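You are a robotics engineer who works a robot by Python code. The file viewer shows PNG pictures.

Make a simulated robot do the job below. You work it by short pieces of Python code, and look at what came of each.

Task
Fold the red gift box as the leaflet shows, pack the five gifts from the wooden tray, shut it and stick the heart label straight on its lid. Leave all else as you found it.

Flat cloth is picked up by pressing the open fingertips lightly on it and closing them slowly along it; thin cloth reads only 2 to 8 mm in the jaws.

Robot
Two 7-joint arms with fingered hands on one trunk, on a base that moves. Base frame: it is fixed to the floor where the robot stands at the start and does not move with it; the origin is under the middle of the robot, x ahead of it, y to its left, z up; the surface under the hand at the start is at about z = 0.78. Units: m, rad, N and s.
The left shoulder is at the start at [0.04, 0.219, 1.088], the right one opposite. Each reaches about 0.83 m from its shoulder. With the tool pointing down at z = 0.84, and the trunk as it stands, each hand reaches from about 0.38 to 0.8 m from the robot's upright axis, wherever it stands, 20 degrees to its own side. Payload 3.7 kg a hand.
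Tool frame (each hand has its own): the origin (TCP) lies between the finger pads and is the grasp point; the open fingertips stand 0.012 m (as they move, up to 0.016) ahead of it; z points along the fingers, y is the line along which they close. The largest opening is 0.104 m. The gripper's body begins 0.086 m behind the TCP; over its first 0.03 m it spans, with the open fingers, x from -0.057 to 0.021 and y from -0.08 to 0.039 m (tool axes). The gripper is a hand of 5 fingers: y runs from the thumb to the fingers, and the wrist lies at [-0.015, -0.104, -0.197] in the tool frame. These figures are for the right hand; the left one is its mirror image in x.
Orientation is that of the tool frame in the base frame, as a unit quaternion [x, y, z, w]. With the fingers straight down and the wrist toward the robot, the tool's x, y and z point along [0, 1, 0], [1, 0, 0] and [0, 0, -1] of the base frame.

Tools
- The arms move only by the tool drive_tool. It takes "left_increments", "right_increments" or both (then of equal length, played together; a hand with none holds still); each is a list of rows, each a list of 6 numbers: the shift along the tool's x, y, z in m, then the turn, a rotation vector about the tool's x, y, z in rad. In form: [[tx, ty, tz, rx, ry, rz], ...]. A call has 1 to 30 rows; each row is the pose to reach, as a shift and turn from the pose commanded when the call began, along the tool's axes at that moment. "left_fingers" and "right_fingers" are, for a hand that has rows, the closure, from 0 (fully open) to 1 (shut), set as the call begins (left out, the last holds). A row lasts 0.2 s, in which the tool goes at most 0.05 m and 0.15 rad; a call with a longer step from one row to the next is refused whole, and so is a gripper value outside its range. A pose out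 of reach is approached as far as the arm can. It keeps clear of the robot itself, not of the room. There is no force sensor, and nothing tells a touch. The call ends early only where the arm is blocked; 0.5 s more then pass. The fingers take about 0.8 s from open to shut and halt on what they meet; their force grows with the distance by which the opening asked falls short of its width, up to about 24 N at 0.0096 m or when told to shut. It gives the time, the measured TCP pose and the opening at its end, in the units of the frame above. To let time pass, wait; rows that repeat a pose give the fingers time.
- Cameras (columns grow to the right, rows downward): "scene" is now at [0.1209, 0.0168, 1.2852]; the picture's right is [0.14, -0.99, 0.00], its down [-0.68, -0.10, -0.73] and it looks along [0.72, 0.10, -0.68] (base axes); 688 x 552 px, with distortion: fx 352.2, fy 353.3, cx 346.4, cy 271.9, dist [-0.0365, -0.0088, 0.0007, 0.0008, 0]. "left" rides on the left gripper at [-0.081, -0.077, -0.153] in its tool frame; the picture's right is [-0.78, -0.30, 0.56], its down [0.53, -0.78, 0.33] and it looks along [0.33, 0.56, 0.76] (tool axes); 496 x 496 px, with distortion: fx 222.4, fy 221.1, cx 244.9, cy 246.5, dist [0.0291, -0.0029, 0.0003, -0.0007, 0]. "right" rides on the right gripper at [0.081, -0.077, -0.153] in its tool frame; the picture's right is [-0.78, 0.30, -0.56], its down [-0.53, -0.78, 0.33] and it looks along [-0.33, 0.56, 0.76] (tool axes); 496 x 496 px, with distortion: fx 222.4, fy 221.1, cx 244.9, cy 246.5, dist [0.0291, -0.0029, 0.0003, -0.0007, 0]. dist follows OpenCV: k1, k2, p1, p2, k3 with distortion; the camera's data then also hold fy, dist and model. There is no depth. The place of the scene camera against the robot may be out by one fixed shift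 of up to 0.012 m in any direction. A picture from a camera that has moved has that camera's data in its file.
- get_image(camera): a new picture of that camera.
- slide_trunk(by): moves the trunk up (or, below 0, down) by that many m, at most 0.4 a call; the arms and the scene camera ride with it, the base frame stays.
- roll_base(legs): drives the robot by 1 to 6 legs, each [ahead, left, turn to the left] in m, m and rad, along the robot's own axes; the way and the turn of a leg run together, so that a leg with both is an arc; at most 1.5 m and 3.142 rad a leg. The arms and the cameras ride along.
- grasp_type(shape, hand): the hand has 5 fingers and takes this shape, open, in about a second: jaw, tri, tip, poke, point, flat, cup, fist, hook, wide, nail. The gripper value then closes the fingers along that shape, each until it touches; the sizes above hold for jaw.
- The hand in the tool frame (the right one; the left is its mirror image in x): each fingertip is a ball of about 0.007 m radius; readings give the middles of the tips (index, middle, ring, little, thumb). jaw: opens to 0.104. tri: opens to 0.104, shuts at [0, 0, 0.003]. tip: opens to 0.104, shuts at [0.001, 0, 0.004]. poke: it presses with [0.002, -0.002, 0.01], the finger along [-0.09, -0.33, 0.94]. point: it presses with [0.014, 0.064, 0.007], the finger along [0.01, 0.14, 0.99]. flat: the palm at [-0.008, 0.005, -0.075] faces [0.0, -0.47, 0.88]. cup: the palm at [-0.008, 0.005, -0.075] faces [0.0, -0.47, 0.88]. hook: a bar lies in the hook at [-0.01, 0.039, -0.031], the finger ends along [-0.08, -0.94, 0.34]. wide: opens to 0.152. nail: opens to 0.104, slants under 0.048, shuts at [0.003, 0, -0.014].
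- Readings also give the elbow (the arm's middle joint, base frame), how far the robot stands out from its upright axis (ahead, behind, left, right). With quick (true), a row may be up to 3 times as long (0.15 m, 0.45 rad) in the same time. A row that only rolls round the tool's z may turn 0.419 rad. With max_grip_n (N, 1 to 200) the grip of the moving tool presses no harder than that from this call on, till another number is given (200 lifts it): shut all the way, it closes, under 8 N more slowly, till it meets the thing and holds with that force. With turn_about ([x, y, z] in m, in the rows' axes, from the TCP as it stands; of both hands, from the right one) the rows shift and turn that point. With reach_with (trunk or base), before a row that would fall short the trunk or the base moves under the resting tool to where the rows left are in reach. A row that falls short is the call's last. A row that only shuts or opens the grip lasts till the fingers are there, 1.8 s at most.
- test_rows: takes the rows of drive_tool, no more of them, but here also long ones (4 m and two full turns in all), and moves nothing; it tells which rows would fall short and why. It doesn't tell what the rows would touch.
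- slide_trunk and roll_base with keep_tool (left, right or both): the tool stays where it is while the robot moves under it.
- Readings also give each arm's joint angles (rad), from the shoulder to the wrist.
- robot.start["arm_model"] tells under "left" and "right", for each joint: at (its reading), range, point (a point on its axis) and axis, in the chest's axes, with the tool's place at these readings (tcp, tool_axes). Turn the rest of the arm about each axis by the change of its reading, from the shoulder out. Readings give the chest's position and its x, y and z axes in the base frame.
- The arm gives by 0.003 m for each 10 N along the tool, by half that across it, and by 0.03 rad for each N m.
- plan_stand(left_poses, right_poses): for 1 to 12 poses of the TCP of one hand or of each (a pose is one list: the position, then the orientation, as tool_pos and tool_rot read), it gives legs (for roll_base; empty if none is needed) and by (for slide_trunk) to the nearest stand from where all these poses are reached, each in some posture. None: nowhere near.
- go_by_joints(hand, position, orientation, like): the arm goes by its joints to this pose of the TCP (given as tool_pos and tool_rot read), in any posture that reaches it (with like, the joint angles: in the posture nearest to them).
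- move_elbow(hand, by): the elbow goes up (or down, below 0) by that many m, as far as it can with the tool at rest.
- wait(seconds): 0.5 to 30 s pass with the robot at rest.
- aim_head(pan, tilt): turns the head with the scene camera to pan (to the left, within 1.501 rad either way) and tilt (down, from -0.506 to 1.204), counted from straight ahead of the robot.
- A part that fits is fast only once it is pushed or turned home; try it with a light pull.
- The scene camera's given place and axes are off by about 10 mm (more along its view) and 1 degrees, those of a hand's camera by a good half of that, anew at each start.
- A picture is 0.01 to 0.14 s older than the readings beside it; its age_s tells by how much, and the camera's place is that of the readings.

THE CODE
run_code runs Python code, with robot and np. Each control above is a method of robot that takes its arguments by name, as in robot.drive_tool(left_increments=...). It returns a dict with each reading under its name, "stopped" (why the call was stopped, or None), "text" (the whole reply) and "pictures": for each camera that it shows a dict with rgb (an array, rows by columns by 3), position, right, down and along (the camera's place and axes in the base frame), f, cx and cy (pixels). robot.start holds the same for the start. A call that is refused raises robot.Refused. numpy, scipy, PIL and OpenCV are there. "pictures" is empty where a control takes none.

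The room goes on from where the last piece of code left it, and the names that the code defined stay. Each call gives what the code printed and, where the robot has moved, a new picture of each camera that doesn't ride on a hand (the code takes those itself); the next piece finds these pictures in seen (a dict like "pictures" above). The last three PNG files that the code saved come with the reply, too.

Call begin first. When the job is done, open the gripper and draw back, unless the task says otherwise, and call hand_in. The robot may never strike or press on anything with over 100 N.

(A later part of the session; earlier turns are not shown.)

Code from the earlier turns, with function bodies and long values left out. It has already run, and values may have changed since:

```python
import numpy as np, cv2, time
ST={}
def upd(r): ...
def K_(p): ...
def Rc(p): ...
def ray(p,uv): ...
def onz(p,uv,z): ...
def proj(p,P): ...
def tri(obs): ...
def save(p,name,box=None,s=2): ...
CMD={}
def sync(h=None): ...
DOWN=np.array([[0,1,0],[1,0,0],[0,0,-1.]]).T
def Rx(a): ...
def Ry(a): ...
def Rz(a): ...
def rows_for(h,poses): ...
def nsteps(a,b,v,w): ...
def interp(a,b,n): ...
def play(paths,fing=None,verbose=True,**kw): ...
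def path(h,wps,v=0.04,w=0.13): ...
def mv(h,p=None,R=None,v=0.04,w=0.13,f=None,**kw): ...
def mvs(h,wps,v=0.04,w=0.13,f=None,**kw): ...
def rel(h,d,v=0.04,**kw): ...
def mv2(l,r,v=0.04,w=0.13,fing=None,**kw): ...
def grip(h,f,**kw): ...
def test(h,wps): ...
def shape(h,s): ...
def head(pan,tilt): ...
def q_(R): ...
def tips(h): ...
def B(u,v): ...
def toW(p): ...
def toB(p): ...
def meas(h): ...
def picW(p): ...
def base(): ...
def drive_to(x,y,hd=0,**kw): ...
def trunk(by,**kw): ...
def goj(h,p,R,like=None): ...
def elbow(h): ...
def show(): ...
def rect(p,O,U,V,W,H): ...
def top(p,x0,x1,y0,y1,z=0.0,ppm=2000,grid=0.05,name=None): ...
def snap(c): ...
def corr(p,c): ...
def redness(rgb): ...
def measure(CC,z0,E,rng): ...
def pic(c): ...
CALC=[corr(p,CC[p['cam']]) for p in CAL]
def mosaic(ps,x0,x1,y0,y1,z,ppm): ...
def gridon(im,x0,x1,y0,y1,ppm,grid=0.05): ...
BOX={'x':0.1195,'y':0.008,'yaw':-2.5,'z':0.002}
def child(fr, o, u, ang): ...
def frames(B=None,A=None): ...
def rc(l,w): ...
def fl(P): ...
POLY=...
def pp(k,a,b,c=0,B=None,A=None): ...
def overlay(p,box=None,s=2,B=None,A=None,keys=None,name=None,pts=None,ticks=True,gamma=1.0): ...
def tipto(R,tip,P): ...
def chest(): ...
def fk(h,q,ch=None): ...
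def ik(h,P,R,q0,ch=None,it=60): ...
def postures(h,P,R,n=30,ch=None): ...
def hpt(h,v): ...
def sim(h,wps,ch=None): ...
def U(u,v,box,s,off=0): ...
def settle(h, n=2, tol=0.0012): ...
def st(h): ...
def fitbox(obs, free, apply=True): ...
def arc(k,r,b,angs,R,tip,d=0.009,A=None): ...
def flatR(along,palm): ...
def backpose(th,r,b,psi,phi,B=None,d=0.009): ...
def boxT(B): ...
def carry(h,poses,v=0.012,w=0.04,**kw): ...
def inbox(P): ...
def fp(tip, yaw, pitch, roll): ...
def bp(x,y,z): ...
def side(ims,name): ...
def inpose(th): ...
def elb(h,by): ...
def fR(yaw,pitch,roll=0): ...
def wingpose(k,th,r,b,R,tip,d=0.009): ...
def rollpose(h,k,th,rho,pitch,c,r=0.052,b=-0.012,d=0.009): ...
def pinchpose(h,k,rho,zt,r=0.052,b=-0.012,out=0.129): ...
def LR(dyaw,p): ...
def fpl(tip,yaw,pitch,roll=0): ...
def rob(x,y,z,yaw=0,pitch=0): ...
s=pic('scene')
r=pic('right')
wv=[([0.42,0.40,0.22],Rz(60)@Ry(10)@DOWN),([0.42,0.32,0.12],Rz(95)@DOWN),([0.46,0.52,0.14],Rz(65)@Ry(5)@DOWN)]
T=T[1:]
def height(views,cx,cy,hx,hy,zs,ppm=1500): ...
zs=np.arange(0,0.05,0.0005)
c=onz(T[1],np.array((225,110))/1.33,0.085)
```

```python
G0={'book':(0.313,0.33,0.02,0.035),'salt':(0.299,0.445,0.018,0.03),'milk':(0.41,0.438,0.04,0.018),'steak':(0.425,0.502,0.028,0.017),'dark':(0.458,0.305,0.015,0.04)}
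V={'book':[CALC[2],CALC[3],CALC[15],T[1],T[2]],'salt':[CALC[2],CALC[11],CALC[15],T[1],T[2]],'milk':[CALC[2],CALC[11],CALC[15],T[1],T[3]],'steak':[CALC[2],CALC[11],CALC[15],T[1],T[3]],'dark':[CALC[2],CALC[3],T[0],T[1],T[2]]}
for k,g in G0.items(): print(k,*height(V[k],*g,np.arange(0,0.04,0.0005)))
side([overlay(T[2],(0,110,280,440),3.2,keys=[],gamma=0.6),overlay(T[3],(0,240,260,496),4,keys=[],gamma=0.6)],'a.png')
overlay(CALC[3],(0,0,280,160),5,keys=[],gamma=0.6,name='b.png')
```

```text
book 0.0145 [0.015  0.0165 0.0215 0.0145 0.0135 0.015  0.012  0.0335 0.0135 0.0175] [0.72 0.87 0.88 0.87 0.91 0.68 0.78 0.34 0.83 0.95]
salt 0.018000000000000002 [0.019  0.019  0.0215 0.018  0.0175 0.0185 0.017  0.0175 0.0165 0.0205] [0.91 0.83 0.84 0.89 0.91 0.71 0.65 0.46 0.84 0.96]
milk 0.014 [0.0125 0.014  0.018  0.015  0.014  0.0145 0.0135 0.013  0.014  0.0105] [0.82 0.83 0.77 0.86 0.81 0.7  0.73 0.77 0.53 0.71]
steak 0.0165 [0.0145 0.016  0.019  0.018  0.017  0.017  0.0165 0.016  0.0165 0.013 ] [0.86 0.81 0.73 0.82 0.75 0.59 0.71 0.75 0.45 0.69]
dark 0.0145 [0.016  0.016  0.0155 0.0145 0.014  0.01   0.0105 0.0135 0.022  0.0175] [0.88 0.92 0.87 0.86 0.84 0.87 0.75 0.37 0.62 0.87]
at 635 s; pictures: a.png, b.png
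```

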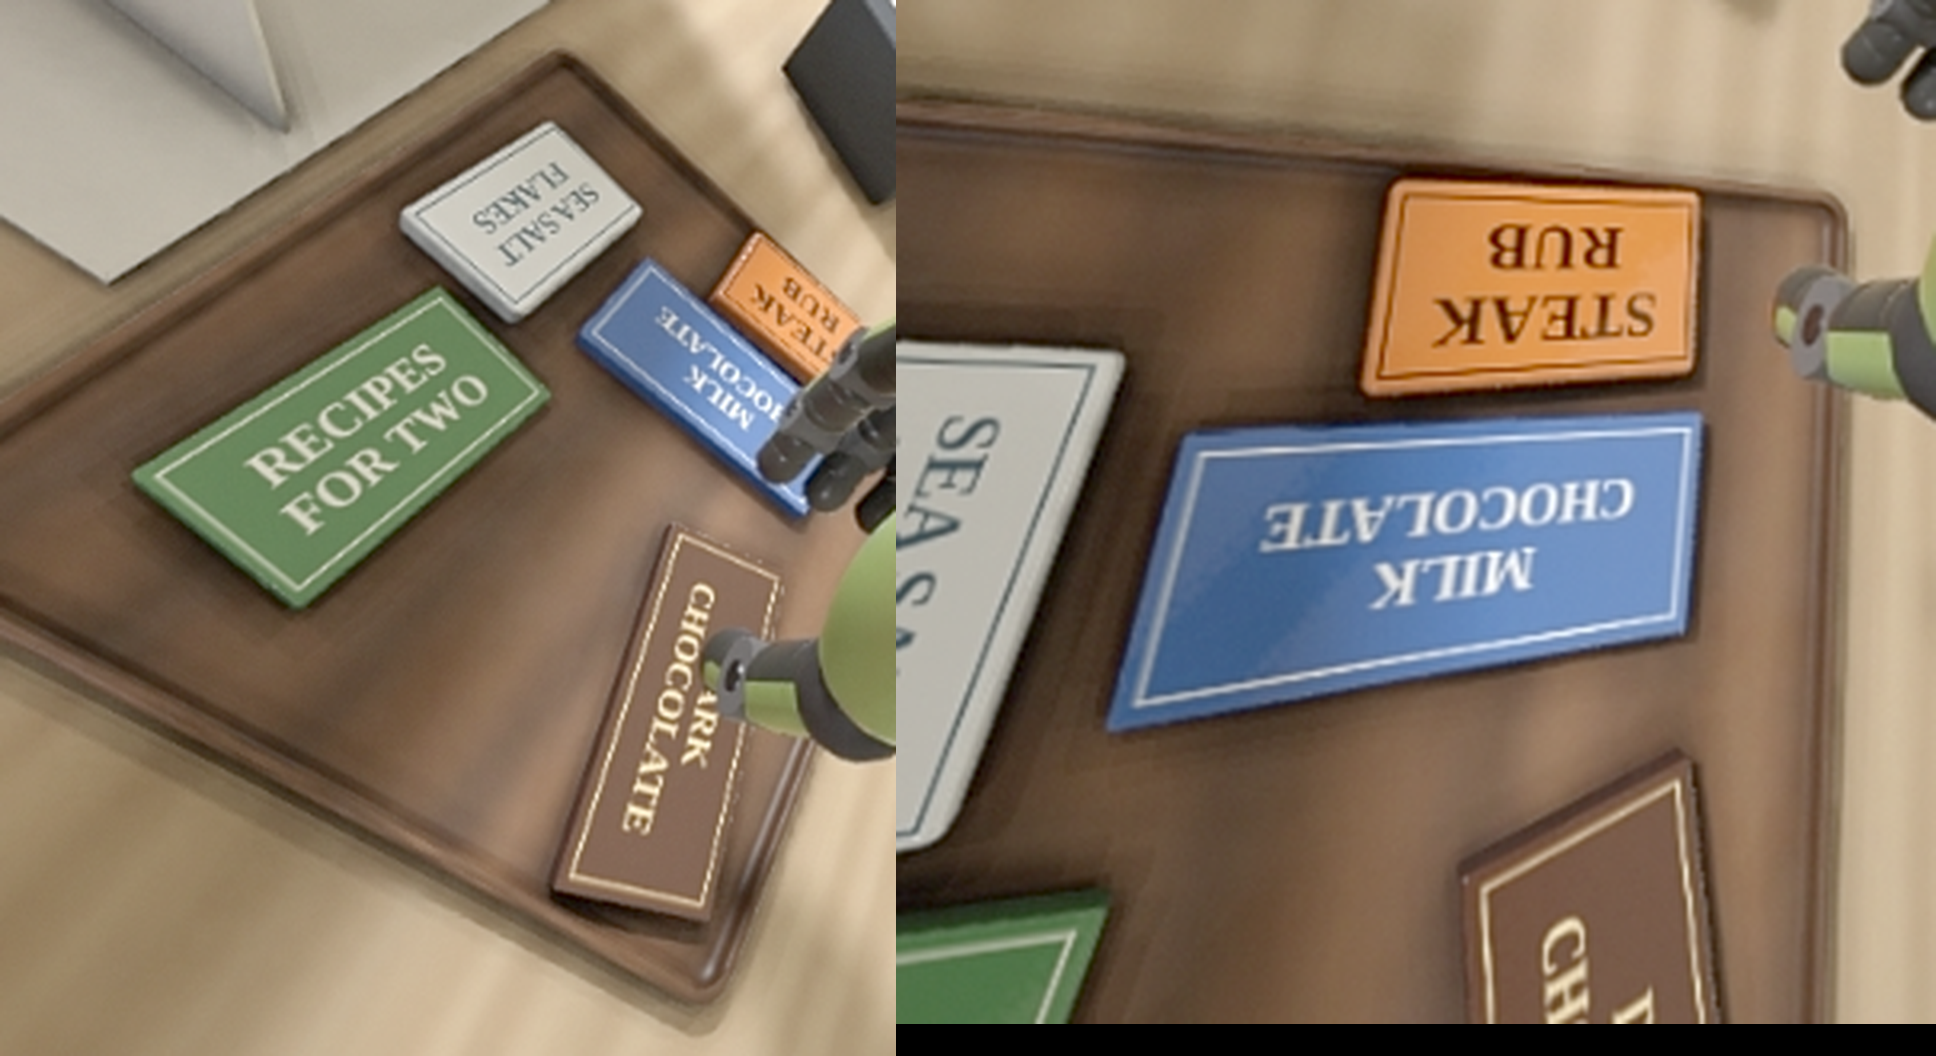

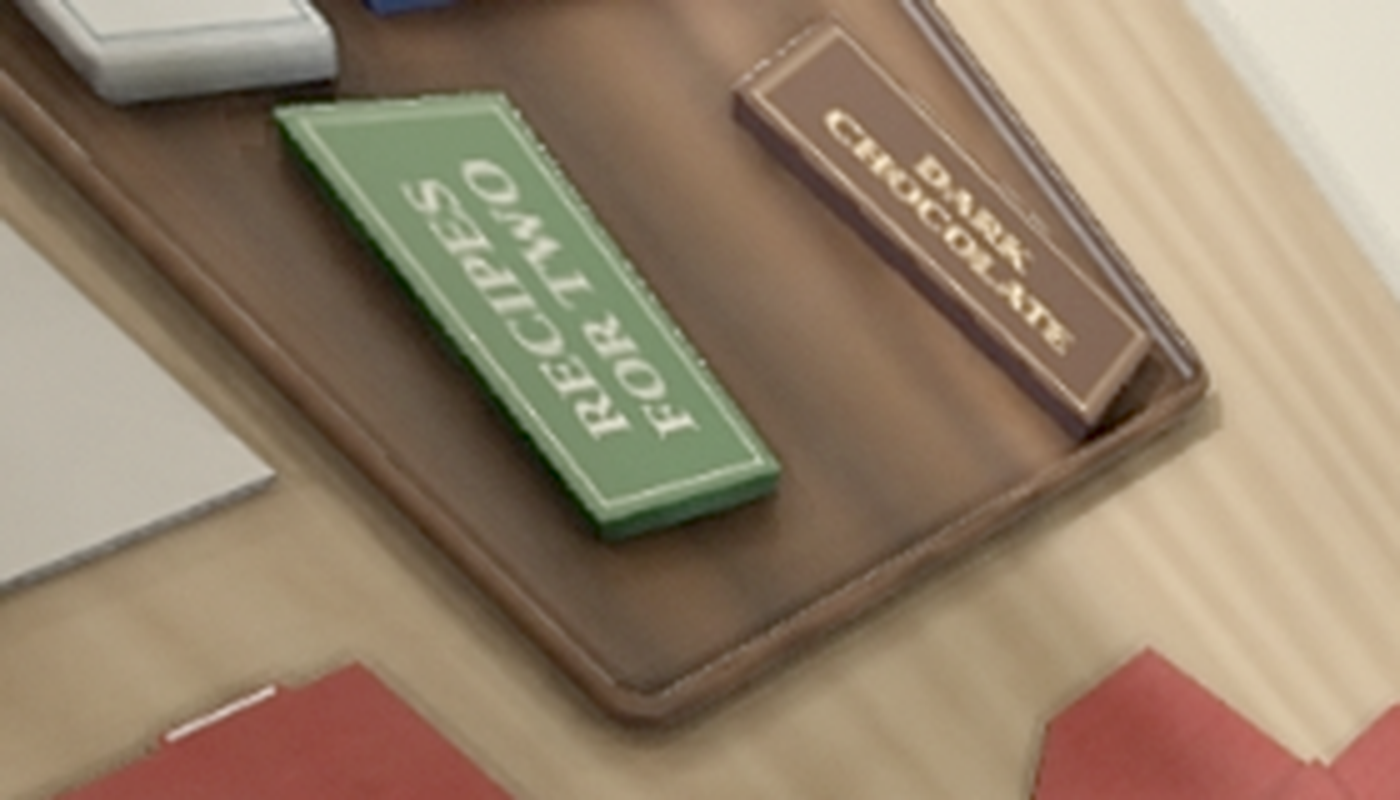

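```python
GZ={'book':0.0145,'salt':0.018,'milk':0.014,'steak':0.0165,'dark':0.0145}
def c2(u,v): return np.array([0.56-v/3000,0.66-u/3000,0.018])
cor={'book':[(843,628),(1165,683),(1137,853),(815,798)],'salt':[(520,686),(790,713),(772,880),(503,853)],'milk':[(594,258),(768,264),(754,651),(579,644)],'steak':[(391,268),(560,270),(562,542),(392,541)]}
GF={}
def fitrect(P):
    c=P.mean(0); a=(P[1]-P[0]+P[2]-P[3])/2; b=(P[3]-P[0]+P[2]-P[1])/2
    if np.linalg.norm(a)<np.linalg.norm(b): a,b=b,a
    return dict(c=c,L=np.linalg.norm(a),W=np.linalg.norm(b),yaw=(np.degrees(np.arctan2(a[1],a[0]))+90+45)%180-45)
for k,cs in cor.items(): GF[k]=fitrect(onz(T[1],proj(T[1],[c2(*c) for c in cs]),GZ[k]))
GF['dark']=fitrect(onz(T[2],[U(u,v,(0,110),3.2) for u,v in [(671,521),(785,573),(708,921),(556,886)]],0.0145))
for k,g in GF.items(): print(k,g['c'],'L %.3f W %.3f yaw(short axis) %.1f'%(g['L'],g['W'],g['yaw']))
src=r'''
def quad(a,b,c,d,n=14,m=20):
    a,b,c,d=map(np.array,(a,b,c,d)); return np.array([(a*(1-u)+b*u)*(1-v)+(d*(1-u)+c*u)*v for u in np.linspace(0,1,m) for v in np.linspace(0,1,n)])
LEAFP=np.vstack([quad((0.043,0.322,0),(0.043,0.741,0),(0.196,0.744,0.265),(0.186,0.328,0.267))]+[quad((0.05,y,0),(0.21,y,0),(0.15,y,0.19),(0.15,y,0.19),8,6) for y in (0.41,0.655)])
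def boxpts():
    F=frames(); out=[]
    for k in ('F','B','lid','tuck','DL','DR','L','R'):
        O,ex,ey,n=F[k]; P=[O+a*ex+b*ey for a,b in POLY[k]]
        for i in range(len(P)): out+=list(np.linspace(P[i],P[(i+1)%len(P)],8))
    return np.array(out)
def segd(Q,a,b):
    d=b-a; t=np.clip((Q-a)@d/(d@d+1e-12),0,1); return np.linalg.norm(Q-a-t[:,None]*d,axis=1).min()
def clear(h,q,Q,ch=None,detail=False):
    p,R,pts,_=fk(h,q,ch); T=lambda v:p+R@hpt(h,v)
    caps={'up':(pts[1],pts[3],0.06),'elb':(pts[3],pts[3],0.07),'fore':(pts[3],pts[5],0.048),'wr':(pts[5],pts[6],0.052),'hand':(pts[6],T([-0.015,0.015,-0.095]),0.042),'cam':(T([0.081,-0.077,-0.153]),T([0.07,-0.085,-0.165]),0.035)}
    d={k:min(segd(Q,a,b)-r,0.72-max(a[0],b[0])-r,(min(a[2],b[2])-r) if max(a[0],b[0])>-0.06 else 1) for k,(a,b,r) in caps.items()}
    k=min(d,key=d.get); return (d[k],k) if detail else d[k]
def simc(h,wps,Q,ch=None,q=None,cur=None):
    q=np.array(ST[h+'_joint angles'] if q is None else q); cur=cur or CMD[h]
    for wp in wps:
        wp=(cur[0] if wp[0] is None else np.array(wp[0],float),cur[1] if wp[1] is None else wp[1]); em=0; cm=(9,'')
        for p,R in interp(cur,wp,nsteps(cur,wp,0.03,0.13)): q,e=ik(h,p,R,q,ch); em=max(em,e); cm=min(cm,clear(h,q,Q,ch,True))
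        cur=wp; print('err %.3f clr %.3f %s'%(em,*cm),'q',np.round(q,2),'elb',np.round(fk(h,q,ch)[2][3],2))
    return q
'''
open('/workdir/h7.py','w').write(src); exec(src)
OBS=np.vstack([LEAFP,boxpts()])
print('now',clear('right',ST['right_joint angles'],OBS,None,True))
opts=[('book',0),('book',180),('dark',0),('milk',0),('salt',90),('salt',180),('steak',-90),('steak',90)]
t0=time.time()
for stand in [(-0.21,0.36,35,0.44),(-0.16,0.36,55,0.44),(-0.16,0.45,55,0.44),(-0.16,0.25,55,0.44)]:
    ch=(np.array([stand[0],stand[1],stand[3]]),Rz(stand[2])); print(stand)
    for k,dy in opts:
        g=GF[k]; o=postures('right',[g['c'][0],g['c'][1],0.015],Rz(g['yaw']+dy)@DOWN,14,ch)
        o=[(clear('right',q,OBS,ch,True),m,q,e) for m,q,e in o if m>0.15]; o.sort(key=lambda x:-x[0][0])
        print('  ',k,round(g['yaw']+dy),len(o),[(round(float(c[0]),3),c[1],round(float(m),2),np.round(q,1).tolist(),np.round(e,2).tolist()) for c,m,q,e in o[:1]])
print(time.time()-t0)
```

```text
book [0.313  0.3295 0.0145] L 0.110 W 0.058 yaw(short axis) -9.7
salt [0.299  0.4446 0.018 ] L 0.090 W 0.056 yaw(short axis) -5.7
milk [0.4095 0.4359 0.014 ] L 0.130 W 0.059 yaw(short axis) 87.8
steak [0.4253 0.5017 0.0165] L 0.091 W 0.057 yaw(short axis) 90.3
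dark [0.4595 0.3069 0.0145] L 0.129 W 0.057 yaw(short axis) 11.4
now (np.float64(0.0421363876011563), 'elb')
(-0.21, 0.36, 35, 0.44)
   book -10 1 [(-0.006, 'wr', 0.49, [0.3, 0.9, -0.8, 2.0, 0.2, -1.5, 1.7], [0.15, 0.05, 0.25])]
   book 170 3 [(0.068, 'hand', 0.16, [1.5, -0.0, 2.4, 1.1, 1.1, 1.4, -0.1], [0.21, 0.38, 0.41])]
   dark 11 7 [(0.068, 'hand', 1.02, [1.0, 1.1, -1.5, 1.5, 0.6, -0.8, 1.3], [0.22, 0.06, 0.35])]
   milk 88 4 [(0.068, 'hand', 0.88, [0.6, 0.6, -0.5, 1.1, 1.3, -1.1, -1.0], [0.19, 0.15, 0.24])]
   salt 84 5 [(0.027, 'cam', 0.52, [0.2, 0.3, -0.0, 1.7, -2.3, 1.4, 2.4], [0.08, 0.16, 0.15])]
   salt 174 2 [(0.044, 'elb', 0.36, [1.0, 0.5, -1.2, 0.9, -1.4, 1.7, 1.0], [0.23, 0.23, 0.29])]
   steak 0 4 [(0.062, 'fore', 0.21, [1.5, 0.4, -2.4, 1.2, 1.0, -0.9, 2.0], [0.26, 0.28, 0.41])]
   steak 180 0 []
(-0.16, 0.36, 55, 0.44)
   book -10 1 [(-0.006, 'wr', 0.22, [1.0, 1.4, -2.0, 2.3, 0.2, -1.5, 2.5], [0.33, 0.14, 0.39])]
   book 170 8 [(0.068, 'hand', 0.73, [1.0, 1.5, -1.7, 1.7, 2.1, -1.1, -2.2], [0.33, 0.13, 0.41])]
   dark 11 3 [(0.053, 'elb', 0.32, [1.4, 0.1, 2.2, 1.9, -0.4, -1.0, -1.8], [0.25, 0.49, 0.37])]
   milk 88 5 [(0.068, 'hand', 0.87, [-0.2, 0.9, 0.1, 1.6, 1.4, -0.9, -0.7], [0.24, 0.1, 0.26])]
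   salt 84 7 [(0.027, 'cam', 0.47, [0.4, 1.5, -1.2, 2.0, 0.6, -0.3, 0.6], [0.32, 0.11, 0.39])]
   salt 174 5 [(0.068, 'hand', 0.18, [1.6, -0.1, 2.4, 1.6, 1.3, 1.4, -0.3], [0.22, 0.53, 0.43])]
   steak 0 3 [(0.068, 'hand', 0.24, [1.5, 1.0, -2.3, 1.8, -2.5, 1.1, -0.9], [0.36, 0.28, 0.42])]
   steak 180 3 [(0.049, 'up', 0.35, [1.1, 0.7, -1.3, 0.6, -1.2, 1.7, 0.8], [0.33, 0.33, 0.32])]
(-0.16, 0.45, 55, 0.44)
   book -10 1 [(-0.04, 'fore', 0.15, [1.2, -0.1, 2.4, 2.3, 0.0, -1.2, -1.6], [0.19, 0.61, 0.31])]
   book 170 7 [(0.068, 'hand', 0.31, [1.4, 1.6, -2.3, 1.7, -1.0, 1.1, 0.8], [0.3, 0.17, 0.43])]
   dark 11 3 [(0.062, 'up', 0.31, [1.3, 0.3, 2.3, 1.9, -0.4, -1.2, -1.9], [0.3, 0.52, 0.36])]
   milk 88 10 [(0.068, 'hand', 0.24, [1.1, 1.6, -1.9, 1.7, 2.6, -0.3, -1.5], [0.3, 0.17, 0.43])]
   salt 84 6 [(0.028, 'cam', 0.17, [1.5, 1.7, -2.4, 2.1, 0.7, -0.1, 0.3], [0.28, 0.14, 0.43])]
   salt 174 8 [(0.068, 'hand', 0.26, [1.5, 0.0, 2.3, 1.7, 1.3, 1.4, -0.6], [0.24, 0.6, 0.41])]
   steak 0 3 [(0.068, 'hand', 0.17, [1.5, 1.2, -2.4, 1.9, -2.7, 1.1, -0.9], [0.35, 0.28, 0.42])]
   steak 180 3 [(0.064, 'up', 0.46, [1.0, 1.0, -1.5, 1.0, -1.1, 1.5, 0.7], [0.35, 0.33, 0.35])]
(-0.16, 0.25, 55, 0.44)
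   book -10 1 [(-0.006, 'wr', 0.26, [0.3, 1.0, -1.0, 2.1, 0.2, -1.7, 2.1], [0.3, 0.06, 0.27])]
   book 170 5 [(0.068, 'hand', 0.78, [0.9, 1.2, -1.4, 1.5, -1.1, 1.2, 1.2], [0.34, 0.08, 0.35])]
   dark 11 4 [(0.068, 'hand', 0.59, [1.2, 1.3, -2.0, 1.8, 0.4, -0.9, 1.9], [0.34, 0.05, 0.4])]
   milk 88 6 [(0.068, 'hand', 0.31, [0.4, 1.0, -0.6, 1.5, -1.8, 0.8, 2.7], [0.31, 0.07, 0.28])]
   salt 84 3 [(0.027, 'cam', 0.63, [-0.0, 0.6, -0.2, 1.9, 0.8, -1.1, -0.2], [0.21, 0.06, 0.18])]
   salt 174 2 [(0.068, 'hand', 0.52, [0.8, 0.8, -1.0, 1.3, -1.4, 1.5, 1.3], [0.32, 0.18, 0.28])]
   steak 0 4 [(0.068, 'hand', 0.34, [1.5, 0.7, -2.2, 1.4, -2.3, 1.1, -1.0], [0.34, 0.26, 0.4])]
   steak 180 0 []
20.26832127571106
at 635 s; pictures: none, as the robot has not moved
```

```python
mv('right',[0.45,0.32,0.2],Rz(50)@DOWN)
elb('right',0.08)
drive_to(-0.207,0.36,55,keep_tool='right'); drive_to(-0.18,0.36,55,keep_tool='right')
head(-0.75,0.95); show()
shape('right','tri'); grip('right',0.28); print(ST['right_fingertips'],ST['right_grip_width'])
g=GF['dark']; Rg=Rz(g['yaw'])@DOWN
wp=[([g['c'][0],g['c'][1],0.10],Rg),([g['c'][0],g['c'][1],0.015],Rg)]
simc('right',wp,OBS); print(test('right',wp)[:300])
```

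```text
right at [0.4493 0.3201 0.2049] err mm [-0.7  0.1  4.9] rot err deg [-0.  -0.3 -0.1] w 0.0408
right J [0.902, 1.285, -0.873, 1.653, 1.368, -0.988, 0.045] [0.195  0.0114 0.3868] None
base [-0.2068  0.3584 54.9429] None
base [-0.1814  0.3653 55.1148] None
left [-0.4677  0.8661  0.2499] J [1.157, 2.292, -1.382, 2.176, 1.667, -0.67, 0.093] elb [-0.6423  0.5216  0.5209] jaw 0.0375
right [0.4468 0.3219 0.2031] J [0.721, 2.035, -1.189, 1.955, 1.735, -0.428, 0.049] elb [0.2192 0.0396 0.537 ] jaw 0.0408
base [-0.1813  0.3652 55.1148] chest [-0.1805  0.3628  0.4377]
right at [0.4483 0.3243 0.2024] err mm [ 1.2  1.3 -0.6] rot err deg [-0.  -0.   0.1] w 0.0761
[[0.0092, 0.0435, 0.0042], [-0.0088, 0.0434, 0.0041], [-0.0249, -0.0076, -0.0551], [-0.0351, -0.0084, -0.0622], [-0.0007, -0.0448, 0.0027]] 0.0761
err 0.000 clr 0.129 cam q [ 0.83  1.8  -1.48  2.    0.59 -0.75  1.6 ] elb [0.26 0.06 0.47]
err 0.000 clr 0.068 hand q [ 0.79  1.61 -1.64  1.83  0.31 -0.68  1.88] elb [0.29 0.09 0.43]
every row is in reach
right fingertips at the last pose, as now bent (base frame): [[0.852, 0.228, 0.791], [0.862, 0.213, 0.791], [0.826, 0.172, 0.85], [0.831, 0.163, 0.857], [0.781, 0.174, 0.792]]
at 647 s; pictures: scene
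```

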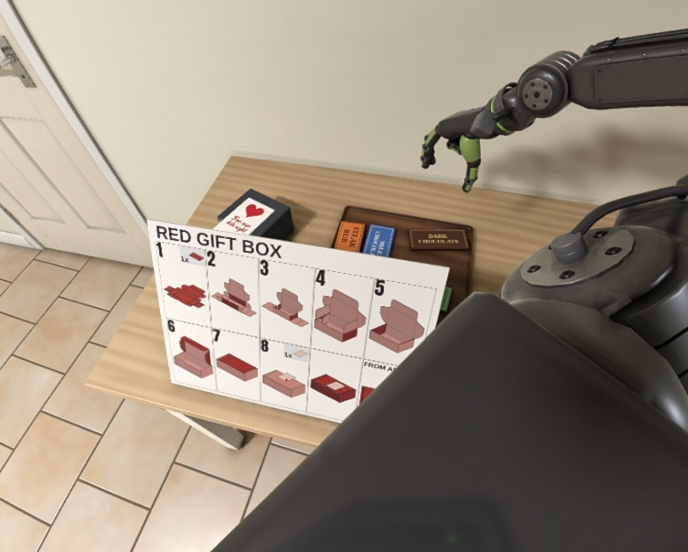

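```python
def giftpts(g,z=None):
    R=Rz(g['yaw']); c=g['c'].copy()
    if z is not None: c[2]=z
    P=[c+R@[sx*g['W']/2,sy*g['L']/2,0] for sx,sy in [(-1,-1),(1,-1),(1,1),(-1,1)]]
    return np.vstack([np.linspace(P[i],P[(i+1)%4],6) for i in range(4)])
mv('right',wp[0][0],Rg,f=0.33); mv('right',[g['c'][0],g['c'][1],0.035],Rg,v=0.02); settle('right')
r=pic('right'); s=pic('scene'); show(); print(tips('right'))
side([overlay(r,(80,130,380,430),2.8,keys=[],pts=giftpts(g),gamma=0.7),overlay(s,(330,150,530,330),4,keys=[],pts=np.vstack([giftpts(g),tips('right')]),gamma=0.7)],'a.png')
```

```text
right at [0.4622 0.3064 0.0993] err mm [ 2.7 -0.5 -0.7] rot err deg [ 0.1 -0.2  0.3] w 0.0707
right at [0.462  0.3071 0.0332] err mm [ 2.5  0.2 -1.8] rot err deg [ 0.1 -0.1  0.3] w 0.0707
left [-0.4674  0.8662  0.2499] J [1.157, 2.292, -1.382, 2.176, 1.667, -0.67, 0.093] elb [-0.6423  0.5216  0.5209] jaw 0.0375
right [0.4579 0.3064 0.0367] J [0.766, 1.667, -1.574, 1.878, 0.387, -0.684, 1.803] elb [0.2783 0.0827 0.4436] tri 0.0707
base [-0.1813  0.3652 55.1148] chest [-0.1803  0.363   0.4377]
[[0.498  0.3238 0.0332]
 [0.4997 0.3059 0.032 ]
 [0.4566 0.2809 0.0914]
 [0.4571 0.2704 0.0989]
 [0.4154 0.2976 0.0338]]
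at 652 s; pictures: scene, a.png
```

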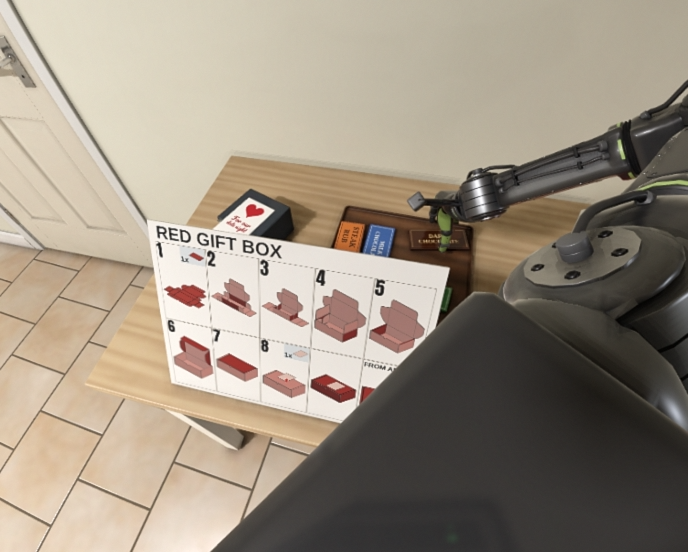

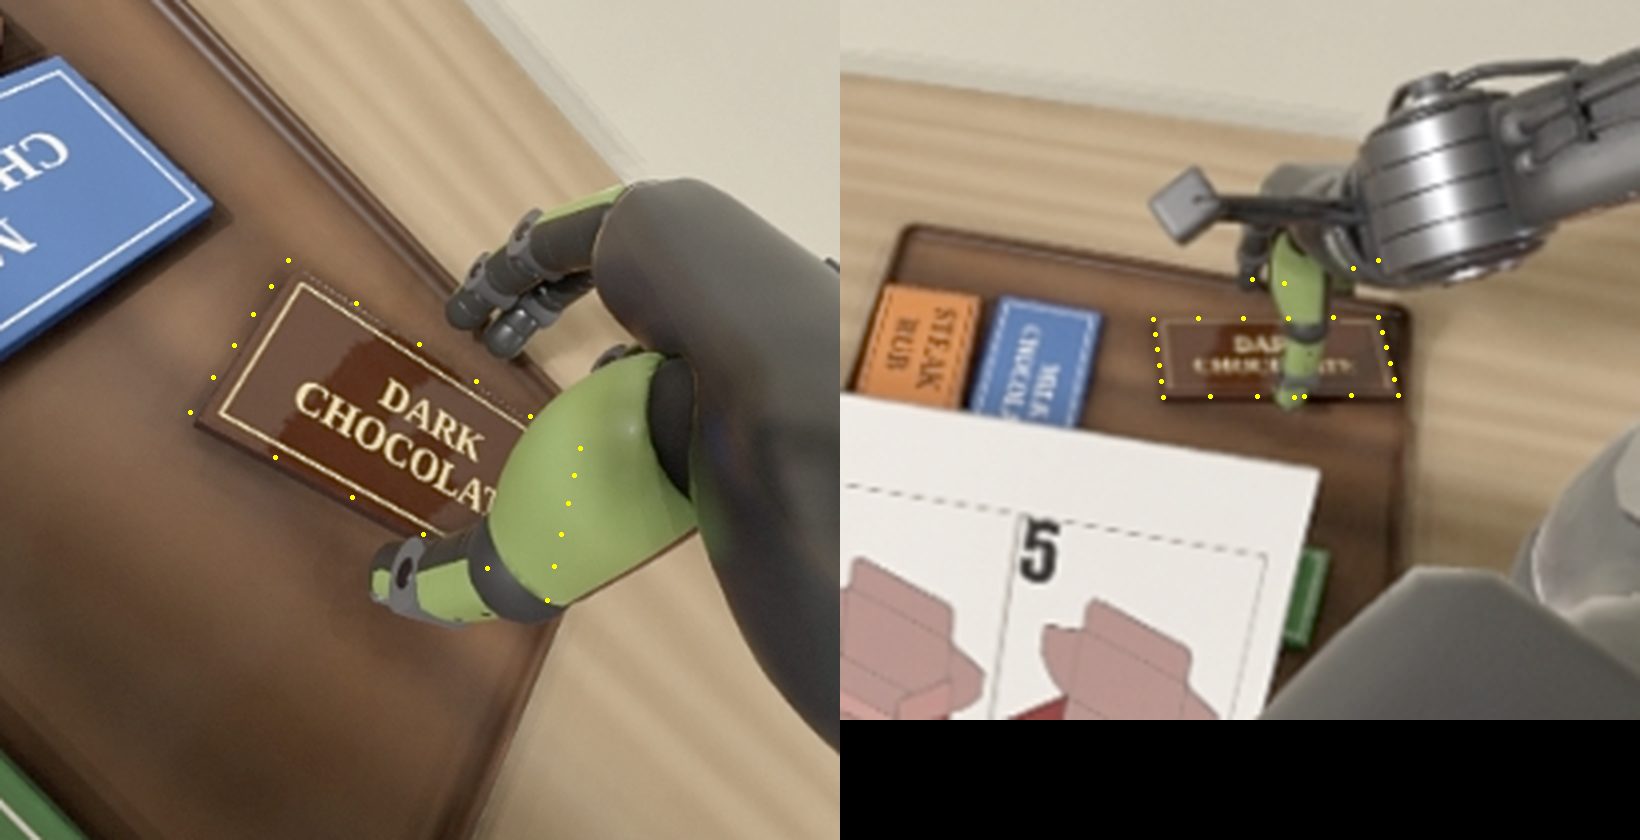

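```python
def touch(h,z0,zmin,step=0.0015,thr=0.0016):
    P=CMD[h][0].copy(); P[2]=z0; mv(h,P,v=0.01,verbose=False); es=[meas(h)[0][2]-z0]; out=[]
    z=z0
    while z>zmin:
        z-=step; P[2]=z; mv(h,P.copy(),verbose=False); e=meas(h)[0][2]-z; out.append((round(z*1000,1),round(meas(h)[0][2]*1000,1)))
        if len(es)>=2 and e-np.median(es)>thr: break
        es.append(e)
    print('touch',out); return z,np.median(es)
mv('right',[g['c'][0],g['c'][1]-0.003,0.03],verbose=False)
z,e=touch('right',0.022,0.008)
print(tips('right')[:,2])
```

```text
touch [(20.5, np.float64(21.8)), (19.0, np.float64(19.5)), (17.5, np.float64(18.6)), (16.0, np.float64(17.2)), (14.5, np.float64(17.1)), (13.0, np.float64(16.7))]
[0.0127 0.0145 0.0713 0.0788 0.0136]
at 657 s; pictures: scene
```

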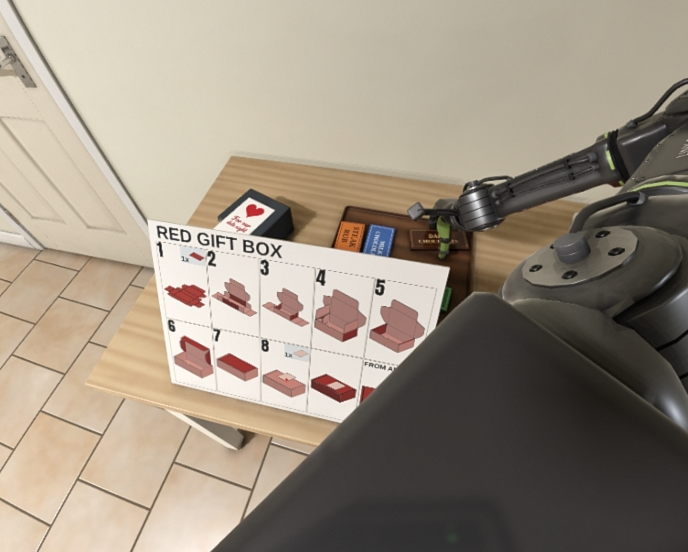

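```python
P=CMD['right'][0].copy(); P[2]=0.0155; mv('right',P,verbose=False)
grip('right',1,max_grip_n=10); print(ST['right_fingertips'])
rel('right',[0,0,0.03],v=0.008); print(ST['right_fingertips'])
r=pic('right'); s=pic('scene')
side([overlay(r,(80,130,380,430),2.8,keys=[],pts=giftpts(g,0.0445),gamma=0.7),overlay(s,(330,150,530,330),4,keys=[],pts=giftpts(g,0.0445),gamma=0.7)],'a.png')
```

```text
right at [0.456  0.3042 0.0173] err mm [-3.4  0.3  1.8] rot err deg [0.  0.2 0.3] w 0.0555
[[0.0092, 0.033, 0.004], [-0.0092, 0.0346, 0.0038], [-0.0247, -0.0067, -0.0547], [-0.0351, -0.0084, -0.0622], [-0.0006, -0.0371, 0.0028]]
right at [0.4563 0.3045 0.0466] err mm [-3.2  0.6  1.1] rot err deg [0.  0.3 0.3] w 0.052
[[0.0093, 0.0317, 0.0036], [-0.0092, 0.0322, 0.0038], [-0.0254, -0.0048, -0.0656], [-0.0376, -0.0049, -0.0702], [0.0001, -0.036, 0.0032]]
at 660 s; pictures: scene, a.png
```

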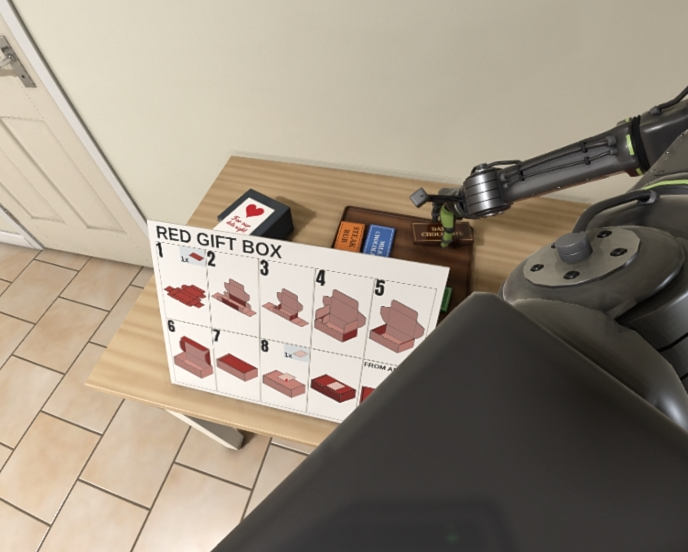

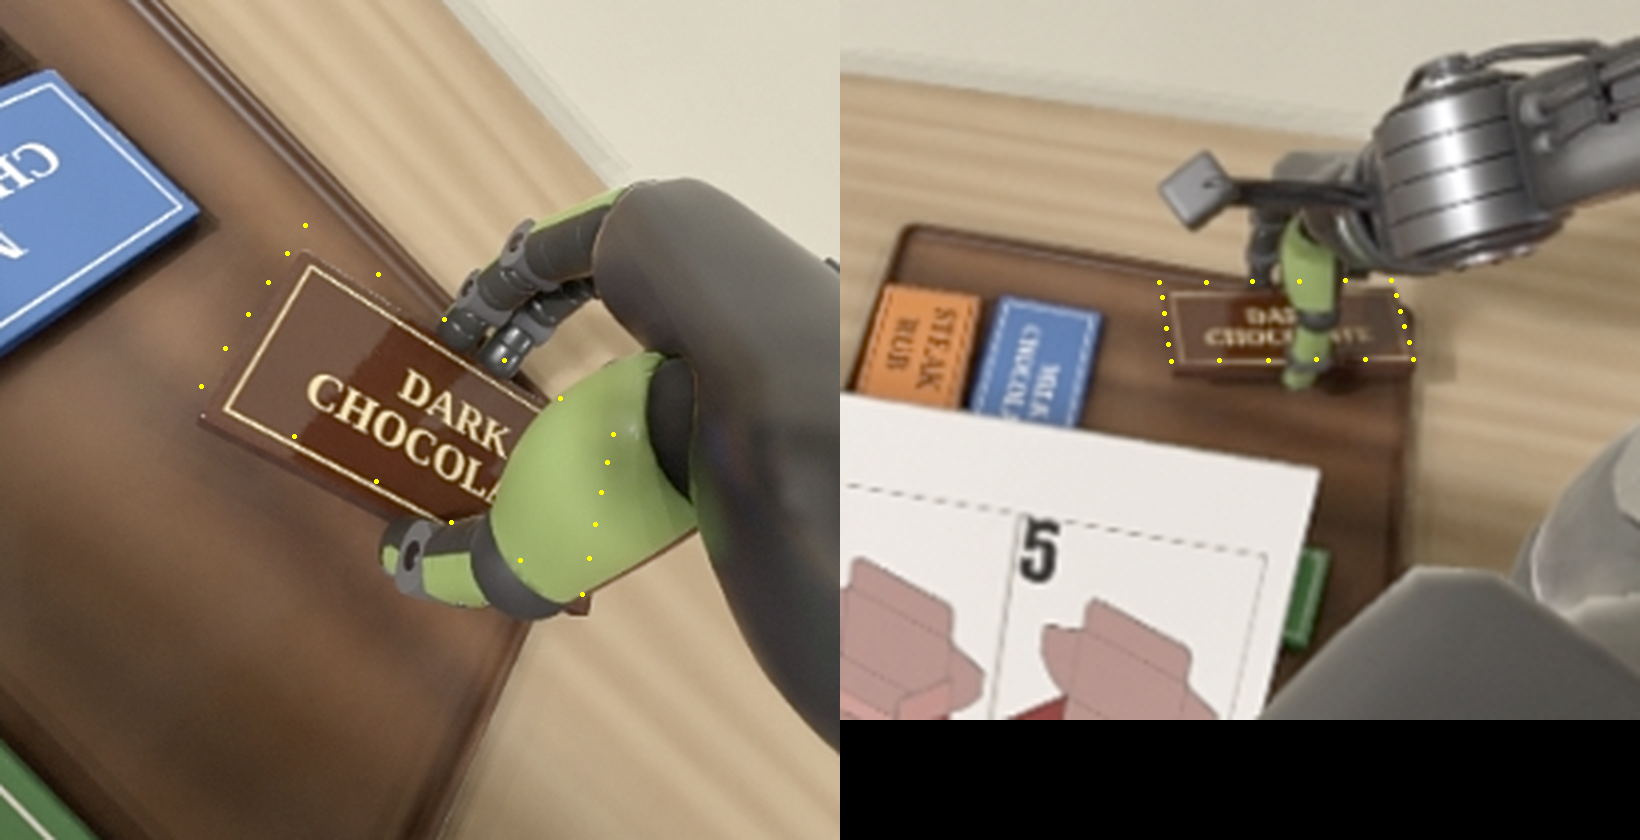

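```python
def inhand(r,uvs,dz):
    p,R=meas('right'); P=onz(r,uvs,p[2]+dz); return (P-p)@R
print(inhand(r,[U(307,250,(80,130),2.8),U(203,415,(80,130),2.8)],-0.0015))
def simbase(h,stands,Q,q=None,pose=None):
    q=np.array(ST[h+'_joint angles'] if q is None else q); cur=base(); cz=chest()[0][2]; pose=pose or CMD[h]
    for s_ in stands:
        s_=np.array(s_,float); em=0; cm=(9,'')
        for a in np.linspace(0,1,12)[1:]:
            c=cur+(s_-cur)*a; ch=(np.array([c[0],c[1],cz]),Rz(c[2])); q,e=ik(h,pose[0],pose[1],q,ch); em=max(em,e); cm=min(cm,clear(h,q,Q,ch,True))
        cur=s_; print('base err %.3f clr %.3f %s'%(em,*cm),'q',np.round(q,2),'elb',np.round(fk(h,q,ch)[2][3],2))
    return q,ch
HOV=(np.array([0.33,0.14,0.14]),Rz(50)@DOWN)
w1=[([0.44,0.28,0.13],None),HOV]
q=simc('right',w1,OBS)
q,ch=simbase('right',[(-0.33,0.05,55),(-0.33,0.05,15)],OBS,q,HOV)
RB=Rz(BOX['yaw']+90)@DOWN
w2=[([0.15,0.09,0.14],Rz(55)@DOWN),(bp(-0.01,0.14,0.13),Rz(70)@DOWN),(bp(0.0,0.04,0.12),RB),(bp(0.003,0.04,0.02),RB)]
q=simc('right',w2,OBS,ch,q,HOV)
```

```text
[[ 0.0621  0.0252  0.0015]
 [ 0.0624 -0.0309  0.0018]]
err 0.000 clr 0.124 cam q [ 0.77  1.95 -1.43  2.11  0.62 -0.71  1.6 ] elb [0.23 0.04 0.51]
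err 0.000 clr 0.092 cam q [ 0.87  2.41 -1.93  2.07  0.11  0.26  1.28] elb [ 0.11 -0.    0.57]
base err 0.000 clr 0.101 wr q [-0.64  2.17 -0.22  1.75  0.61 -0.08  1.61] elb [ 0.16 -0.1   0.56]
base err 0.138 clr 0.036 wr q [-1.1   2.52  0.65  1.59 -0.91  0.2   2.95] elb [ 0.05 -0.26  0.54]
err 0.123 clr 0.036 wr q [-1.1   2.52  0.55  1.85 -0.95  0.09  2.95] elb [ 0.05 -0.26  0.54]
err 0.052 clr 0.043 hand q [-1.08  2.15  0.52  1.95 -1.2   0.28  2.7 ] elb [-0.   -0.36  0.51]
err 0.000 clr 0.033 wr q [-1.1   1.92  0.57  1.74 -0.72  0.68  1.78] elb [-0.05 -0.41  0.47]
err 0.051 clr 0.026 wr q [-1.1   2.39 -0.03  1.68  0.79  0.48  0.47] elb [ 0.03 -0.31  0.52]
at 660 s; pictures: none, as the robot has not moved
```

```python
H1=(np.array([0.42,0.27,0.13]),Rz(35)@DOWN)
q=simc('right',[H1],OBS)
q,ch=simbase('right',[(-0.25,0.2,55),(-0.25,0.2,20)],OBS,q,H1)
q=simc('right',[HOV],OBS,ch,q,H1)
def simbase(h,stands,Q,q=None,pose=None,cur=None):
    q=np.array(ST[h+'_joint angles'] if q is None else q); cur=base() if cur is None else np.array(cur,float); cz=chest()[0][2]; pose=pose or CMD[h]
    for s_ in stands:
        s_=np.array(s_,float); em=0; cm=(9,'')
        for a in np.linspace(0,1,12)[1:]:
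            c=cur+(s_-cur)*a; ch=(np.array([c[0],c[1],cz]),Rz(c[2])); q,e=ik(h,pose[0],pose[1],q,ch); em=max(em,e); cm=min(cm,clear(h,q,Q,ch,True))
        cur=s_; print('base err %.3f clr %.3f %s'%(em,*cm),'q',np.round(q,2),'elb',np.round(fk(h,q,ch)[2][3],2))
    return q,ch
q,ch=simbase('right',[(-0.34,0.02,20)],OBS,q,HOV,(-0.25,0.2,20))
q=simc('right',w2,OBS,ch,q,HOV)
```

```text
err 0.000 clr 0.095 cam q [ 0.62  2.06 -1.44  2.08  0.52 -0.26  1.39] elb [0.22 0.04 0.54]
base err 0.000 clr 0.068 elb q [ 0.38  1.53 -0.7   1.79  0.95 -0.77  0.88] elb [ 0.23 -0.06  0.42]
base err 0.000 clr 0.009 elb q [ 1.02  0.43 -0.89  1.19  0.76 -1.11  0.3 ] elb [ 0.15 -0.02  0.29]
err 0.000 clr 0.043 fore q [ 0.76  0.93 -0.78  1.74  1.09 -1.08  0.07] elb [ 0.09 -0.17  0.3 ]
base err 0.000 clr 0.041 fore q [ 1.11  0.31 -0.91  0.98  0.95 -1.06 -0.05] elb [ 0.06 -0.15  0.31]
err 0.000 clr 0.058 fore q [ 0.81  0.66 -0.92  1.92  0.81 -1.25  0.38] elb [ 0.02 -0.28  0.26]
err 0.000 clr 0.043 hand q [ 0.62  1.16 -0.8   1.98  1.35 -0.95 -0.23] elb [-0.04 -0.41  0.33]
err 0.000 clr 0.033 wr q [ 0.51  1.35 -0.74  1.79  1.87 -0.98 -0.99] elb [-0.07 -0.44  0.37]
err 0.000 clr 0.025 wr q [ 0.41  1.19 -0.81  1.6   1.82 -0.87 -1.16] elb [-0.07 -0.42  0.32]
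at 660 s; pictures: none, as the robot has not moved
```

```python
q=simc('right',[H1],OBS)
q,ch=simbase('right',[(-0.25,0.2,55),(-0.25,0.2,42)],OBS,q,H1)
q=simc('right',[HOV],OBS,ch,q,H1)
q,ch=simbase('right',[(-0.34,0.02,42),(-0.34,0.02,25)],OBS,q,HOV,(-0.25,0.2,42))
q=simc('right',w2,OBS,ch,q,HOV)
mv('right',CMD['right'][0]+[0,0,0.05],v=0.02); mv('right',*H1,v=0.025,w=0.08)
drive_to(-0.25,0.2,42,keep_tool='right'); print(ST['right_joint angles'],elbow('right'),clear('right',ST['right_joint angles'],OBS,None,True),ST['right_grip_width'])
```

```text
err 0.000 clr 0.095 cam q [ 0.62  2.06 -1.44  2.08  0.52 -0.26  1.39] elb [0.22 0.04 0.54]
base err 0.000 clr 0.068 elb q [ 0.38  1.53 -0.7   1.79  0.95 -0.77  0.88] elb [ 0.23 -0.06  0.42]
base err 0.000 clr 0.010 elb q [ 0.69  1.05 -0.71  1.62  0.84 -1.08  0.57] elb [ 0.2  -0.06  0.32]
err 0.000 clr 0.008 elb q [ 0.29  1.74 -0.77  2.01  1.2  -0.46  0.47] elb [ 0.14 -0.17  0.48]
base err 0.000 clr 0.024 fore q [ 0.78  0.91 -0.68  1.48  0.97 -1.09  0.2 ] elb [ 0.12 -0.19  0.3 ]
base err 0.000 clr 0.028 fore q [ 1.04  0.44 -0.84  1.12  0.92 -1.1   0.  ] elb [ 0.08 -0.16  0.3 ]
err 0.000 clr 0.052 fore q [ 0.72  0.76 -0.83  2.    0.8  -1.27  0.42] elb [ 0.03 -0.28  0.26]
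err 0.000 clr 0.043 hand q [ 0.46  1.31 -0.7   2.05  1.38 -0.85 -0.2 ] elb [-0.03 -0.41  0.36]
err 0.000 clr 0.033 wr q [ 0.31  1.55 -0.68  1.85  2.04 -0.81 -1.08] elb [-0.06 -0.44  0.42]
err 0.000 clr 0.025 wr q [ 0.25  1.33 -0.76  1.65  1.95 -0.74 -1.22] elb [-0.05 -0.42  0.35]
right at [0.454  0.3038 0.0973] err mm [-5.5 -0.1  1.8] rot err deg [-0.1  0.4  0.3] w 0.052
right at [0.4179 0.2692 0.1314] err mm [-2.1 -0.8  1.4] rot err deg [0.1 0.3 0.1] w 0.052
base [-0.2461  0.1998 42.1086] None
[0.785, 1.103, -0.867, 1.623, 0.897, -1.014, 0.623] [ 0.2048 -0.0604  0.3357] (np.float64(0.010825096192602524), 'elb') 0.052
at 668 s; pictures: scene
```

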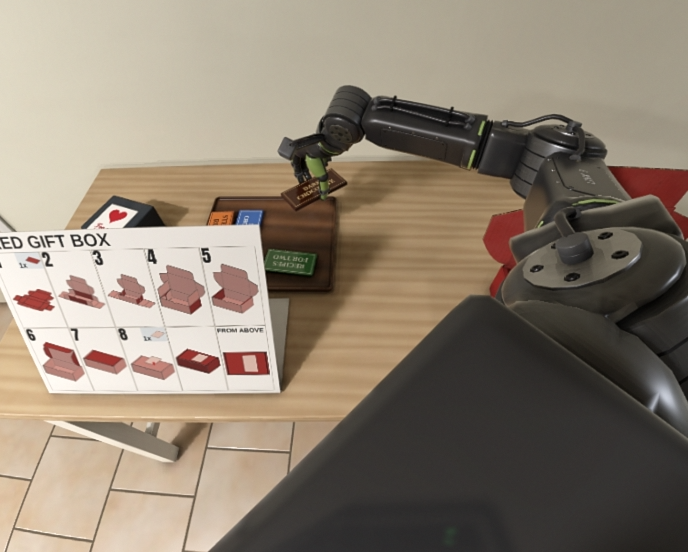

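```python
elb('right',0.09)
q=simc('right',[HOV],OBS)
q,ch=simbase('right',[(-0.34,0.02,42),(-0.34,0.02,25)],OBS,q,HOV)
q=simc('right',w2,OBS,ch,q,HOV)
```

```text
right J [1.487, 1.173, -1.82, 1.621, 1.026, -0.745, 0.864] [ 0.2236 -0.052   0.4234] None
err 0.000 clr 0.064 fore q [ 1.5   1.69 -1.86  2.02  1.19 -0.62  0.36] elb [ 0.13 -0.18  0.44]
base err 0.000 clr 0.054 fore q [ 1.51  1.05 -1.82  1.47  1.29 -0.66  0.46] elb [ 0.14 -0.2   0.42]
base err 0.000 clr 0.055 fore q [ 1.47  0.55 -1.76  1.11  1.47 -0.68  0.21] elb [ 0.11 -0.18  0.41]
err 0.000 clr 0.063 fore q [ 1.51  0.89 -1.86  1.99  0.89 -0.8   0.88] elb [ 0.08 -0.28  0.42]
err 0.000 clr 0.043 hand q [ 1.63  1.37 -2.04  2.04  1.47 -0.56 -0.13] elb [-0.01 -0.41  0.44]
err 0.000 clr 0.033 wr q [ 1.61  1.55 -2.02  1.84  2.08 -0.77 -1.11] elb [-0.05 -0.44  0.43]
err 0.000 clr 0.025 wr q [ 1.37  1.36 -2.11  1.64  2.38 -0.52 -1.47] elb [-0.01 -0.41  0.41]
at 670 s; pictures: scene
```

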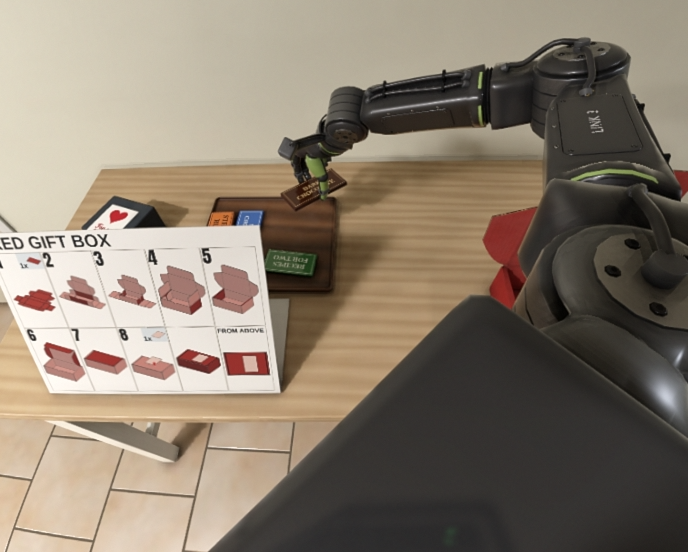

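```python
mv('right',*HOV,v=0.025,w=0.08)
drive_to(-0.34,0.02,25,keep_tool='right'); head(-0.65,0.85); s0=pic('scene')
print(clear('right',ST['right_joint angles'],OBS,None,True))
mvs('right',[w2[0],w2[1],(bp(-0.008,0.04,0.11),RB)],v=0.025,w=0.08); settle('right')
s=pic('scene'); r=pic('right')
side([overlay(s0,(200,130,520,400),2.6,keys=['F','L','R','lid','tuck','DL','DR']),overlay(r,None,1.7,keys=['F','L3','R3','base','B'],gamma=0.7)],'a.png'); show()
```

```text
right at [0.3294 0.1398 0.1402] err mm [-0.6 -0.2  0.2] rot err deg [ 0.4 -0.1 -0. ] w 0.052
base [-0.3409  0.0229 24.8053] None
(np.float64(0.05997659804159197), 'fore')
right at [ 0.1401 -0.1652  0.111 ] err mm [-1.2 -1.6  1. ] rot err deg [ 0.1 -0.1  0.2] w 0.0514
left [-0.3355  0.6027  0.2497] J [1.155, 2.292, -1.382, 2.176, 1.667, -0.668, 0.093] elb [-0.6632  0.3937  0.5163] jaw 0.0375
right [ 0.1401 -0.1618  0.1117] J [1.408, 1.552, -1.836, 1.852, 2.07, -0.766, -1.114] elb [-0.0588 -0.4375  0.4275] tri 0.0513
base [-0.3409  0.0229 24.8053] chest [-0.3419  0.0211  0.4369]
at 688 s; pictures: scene, a.png
```

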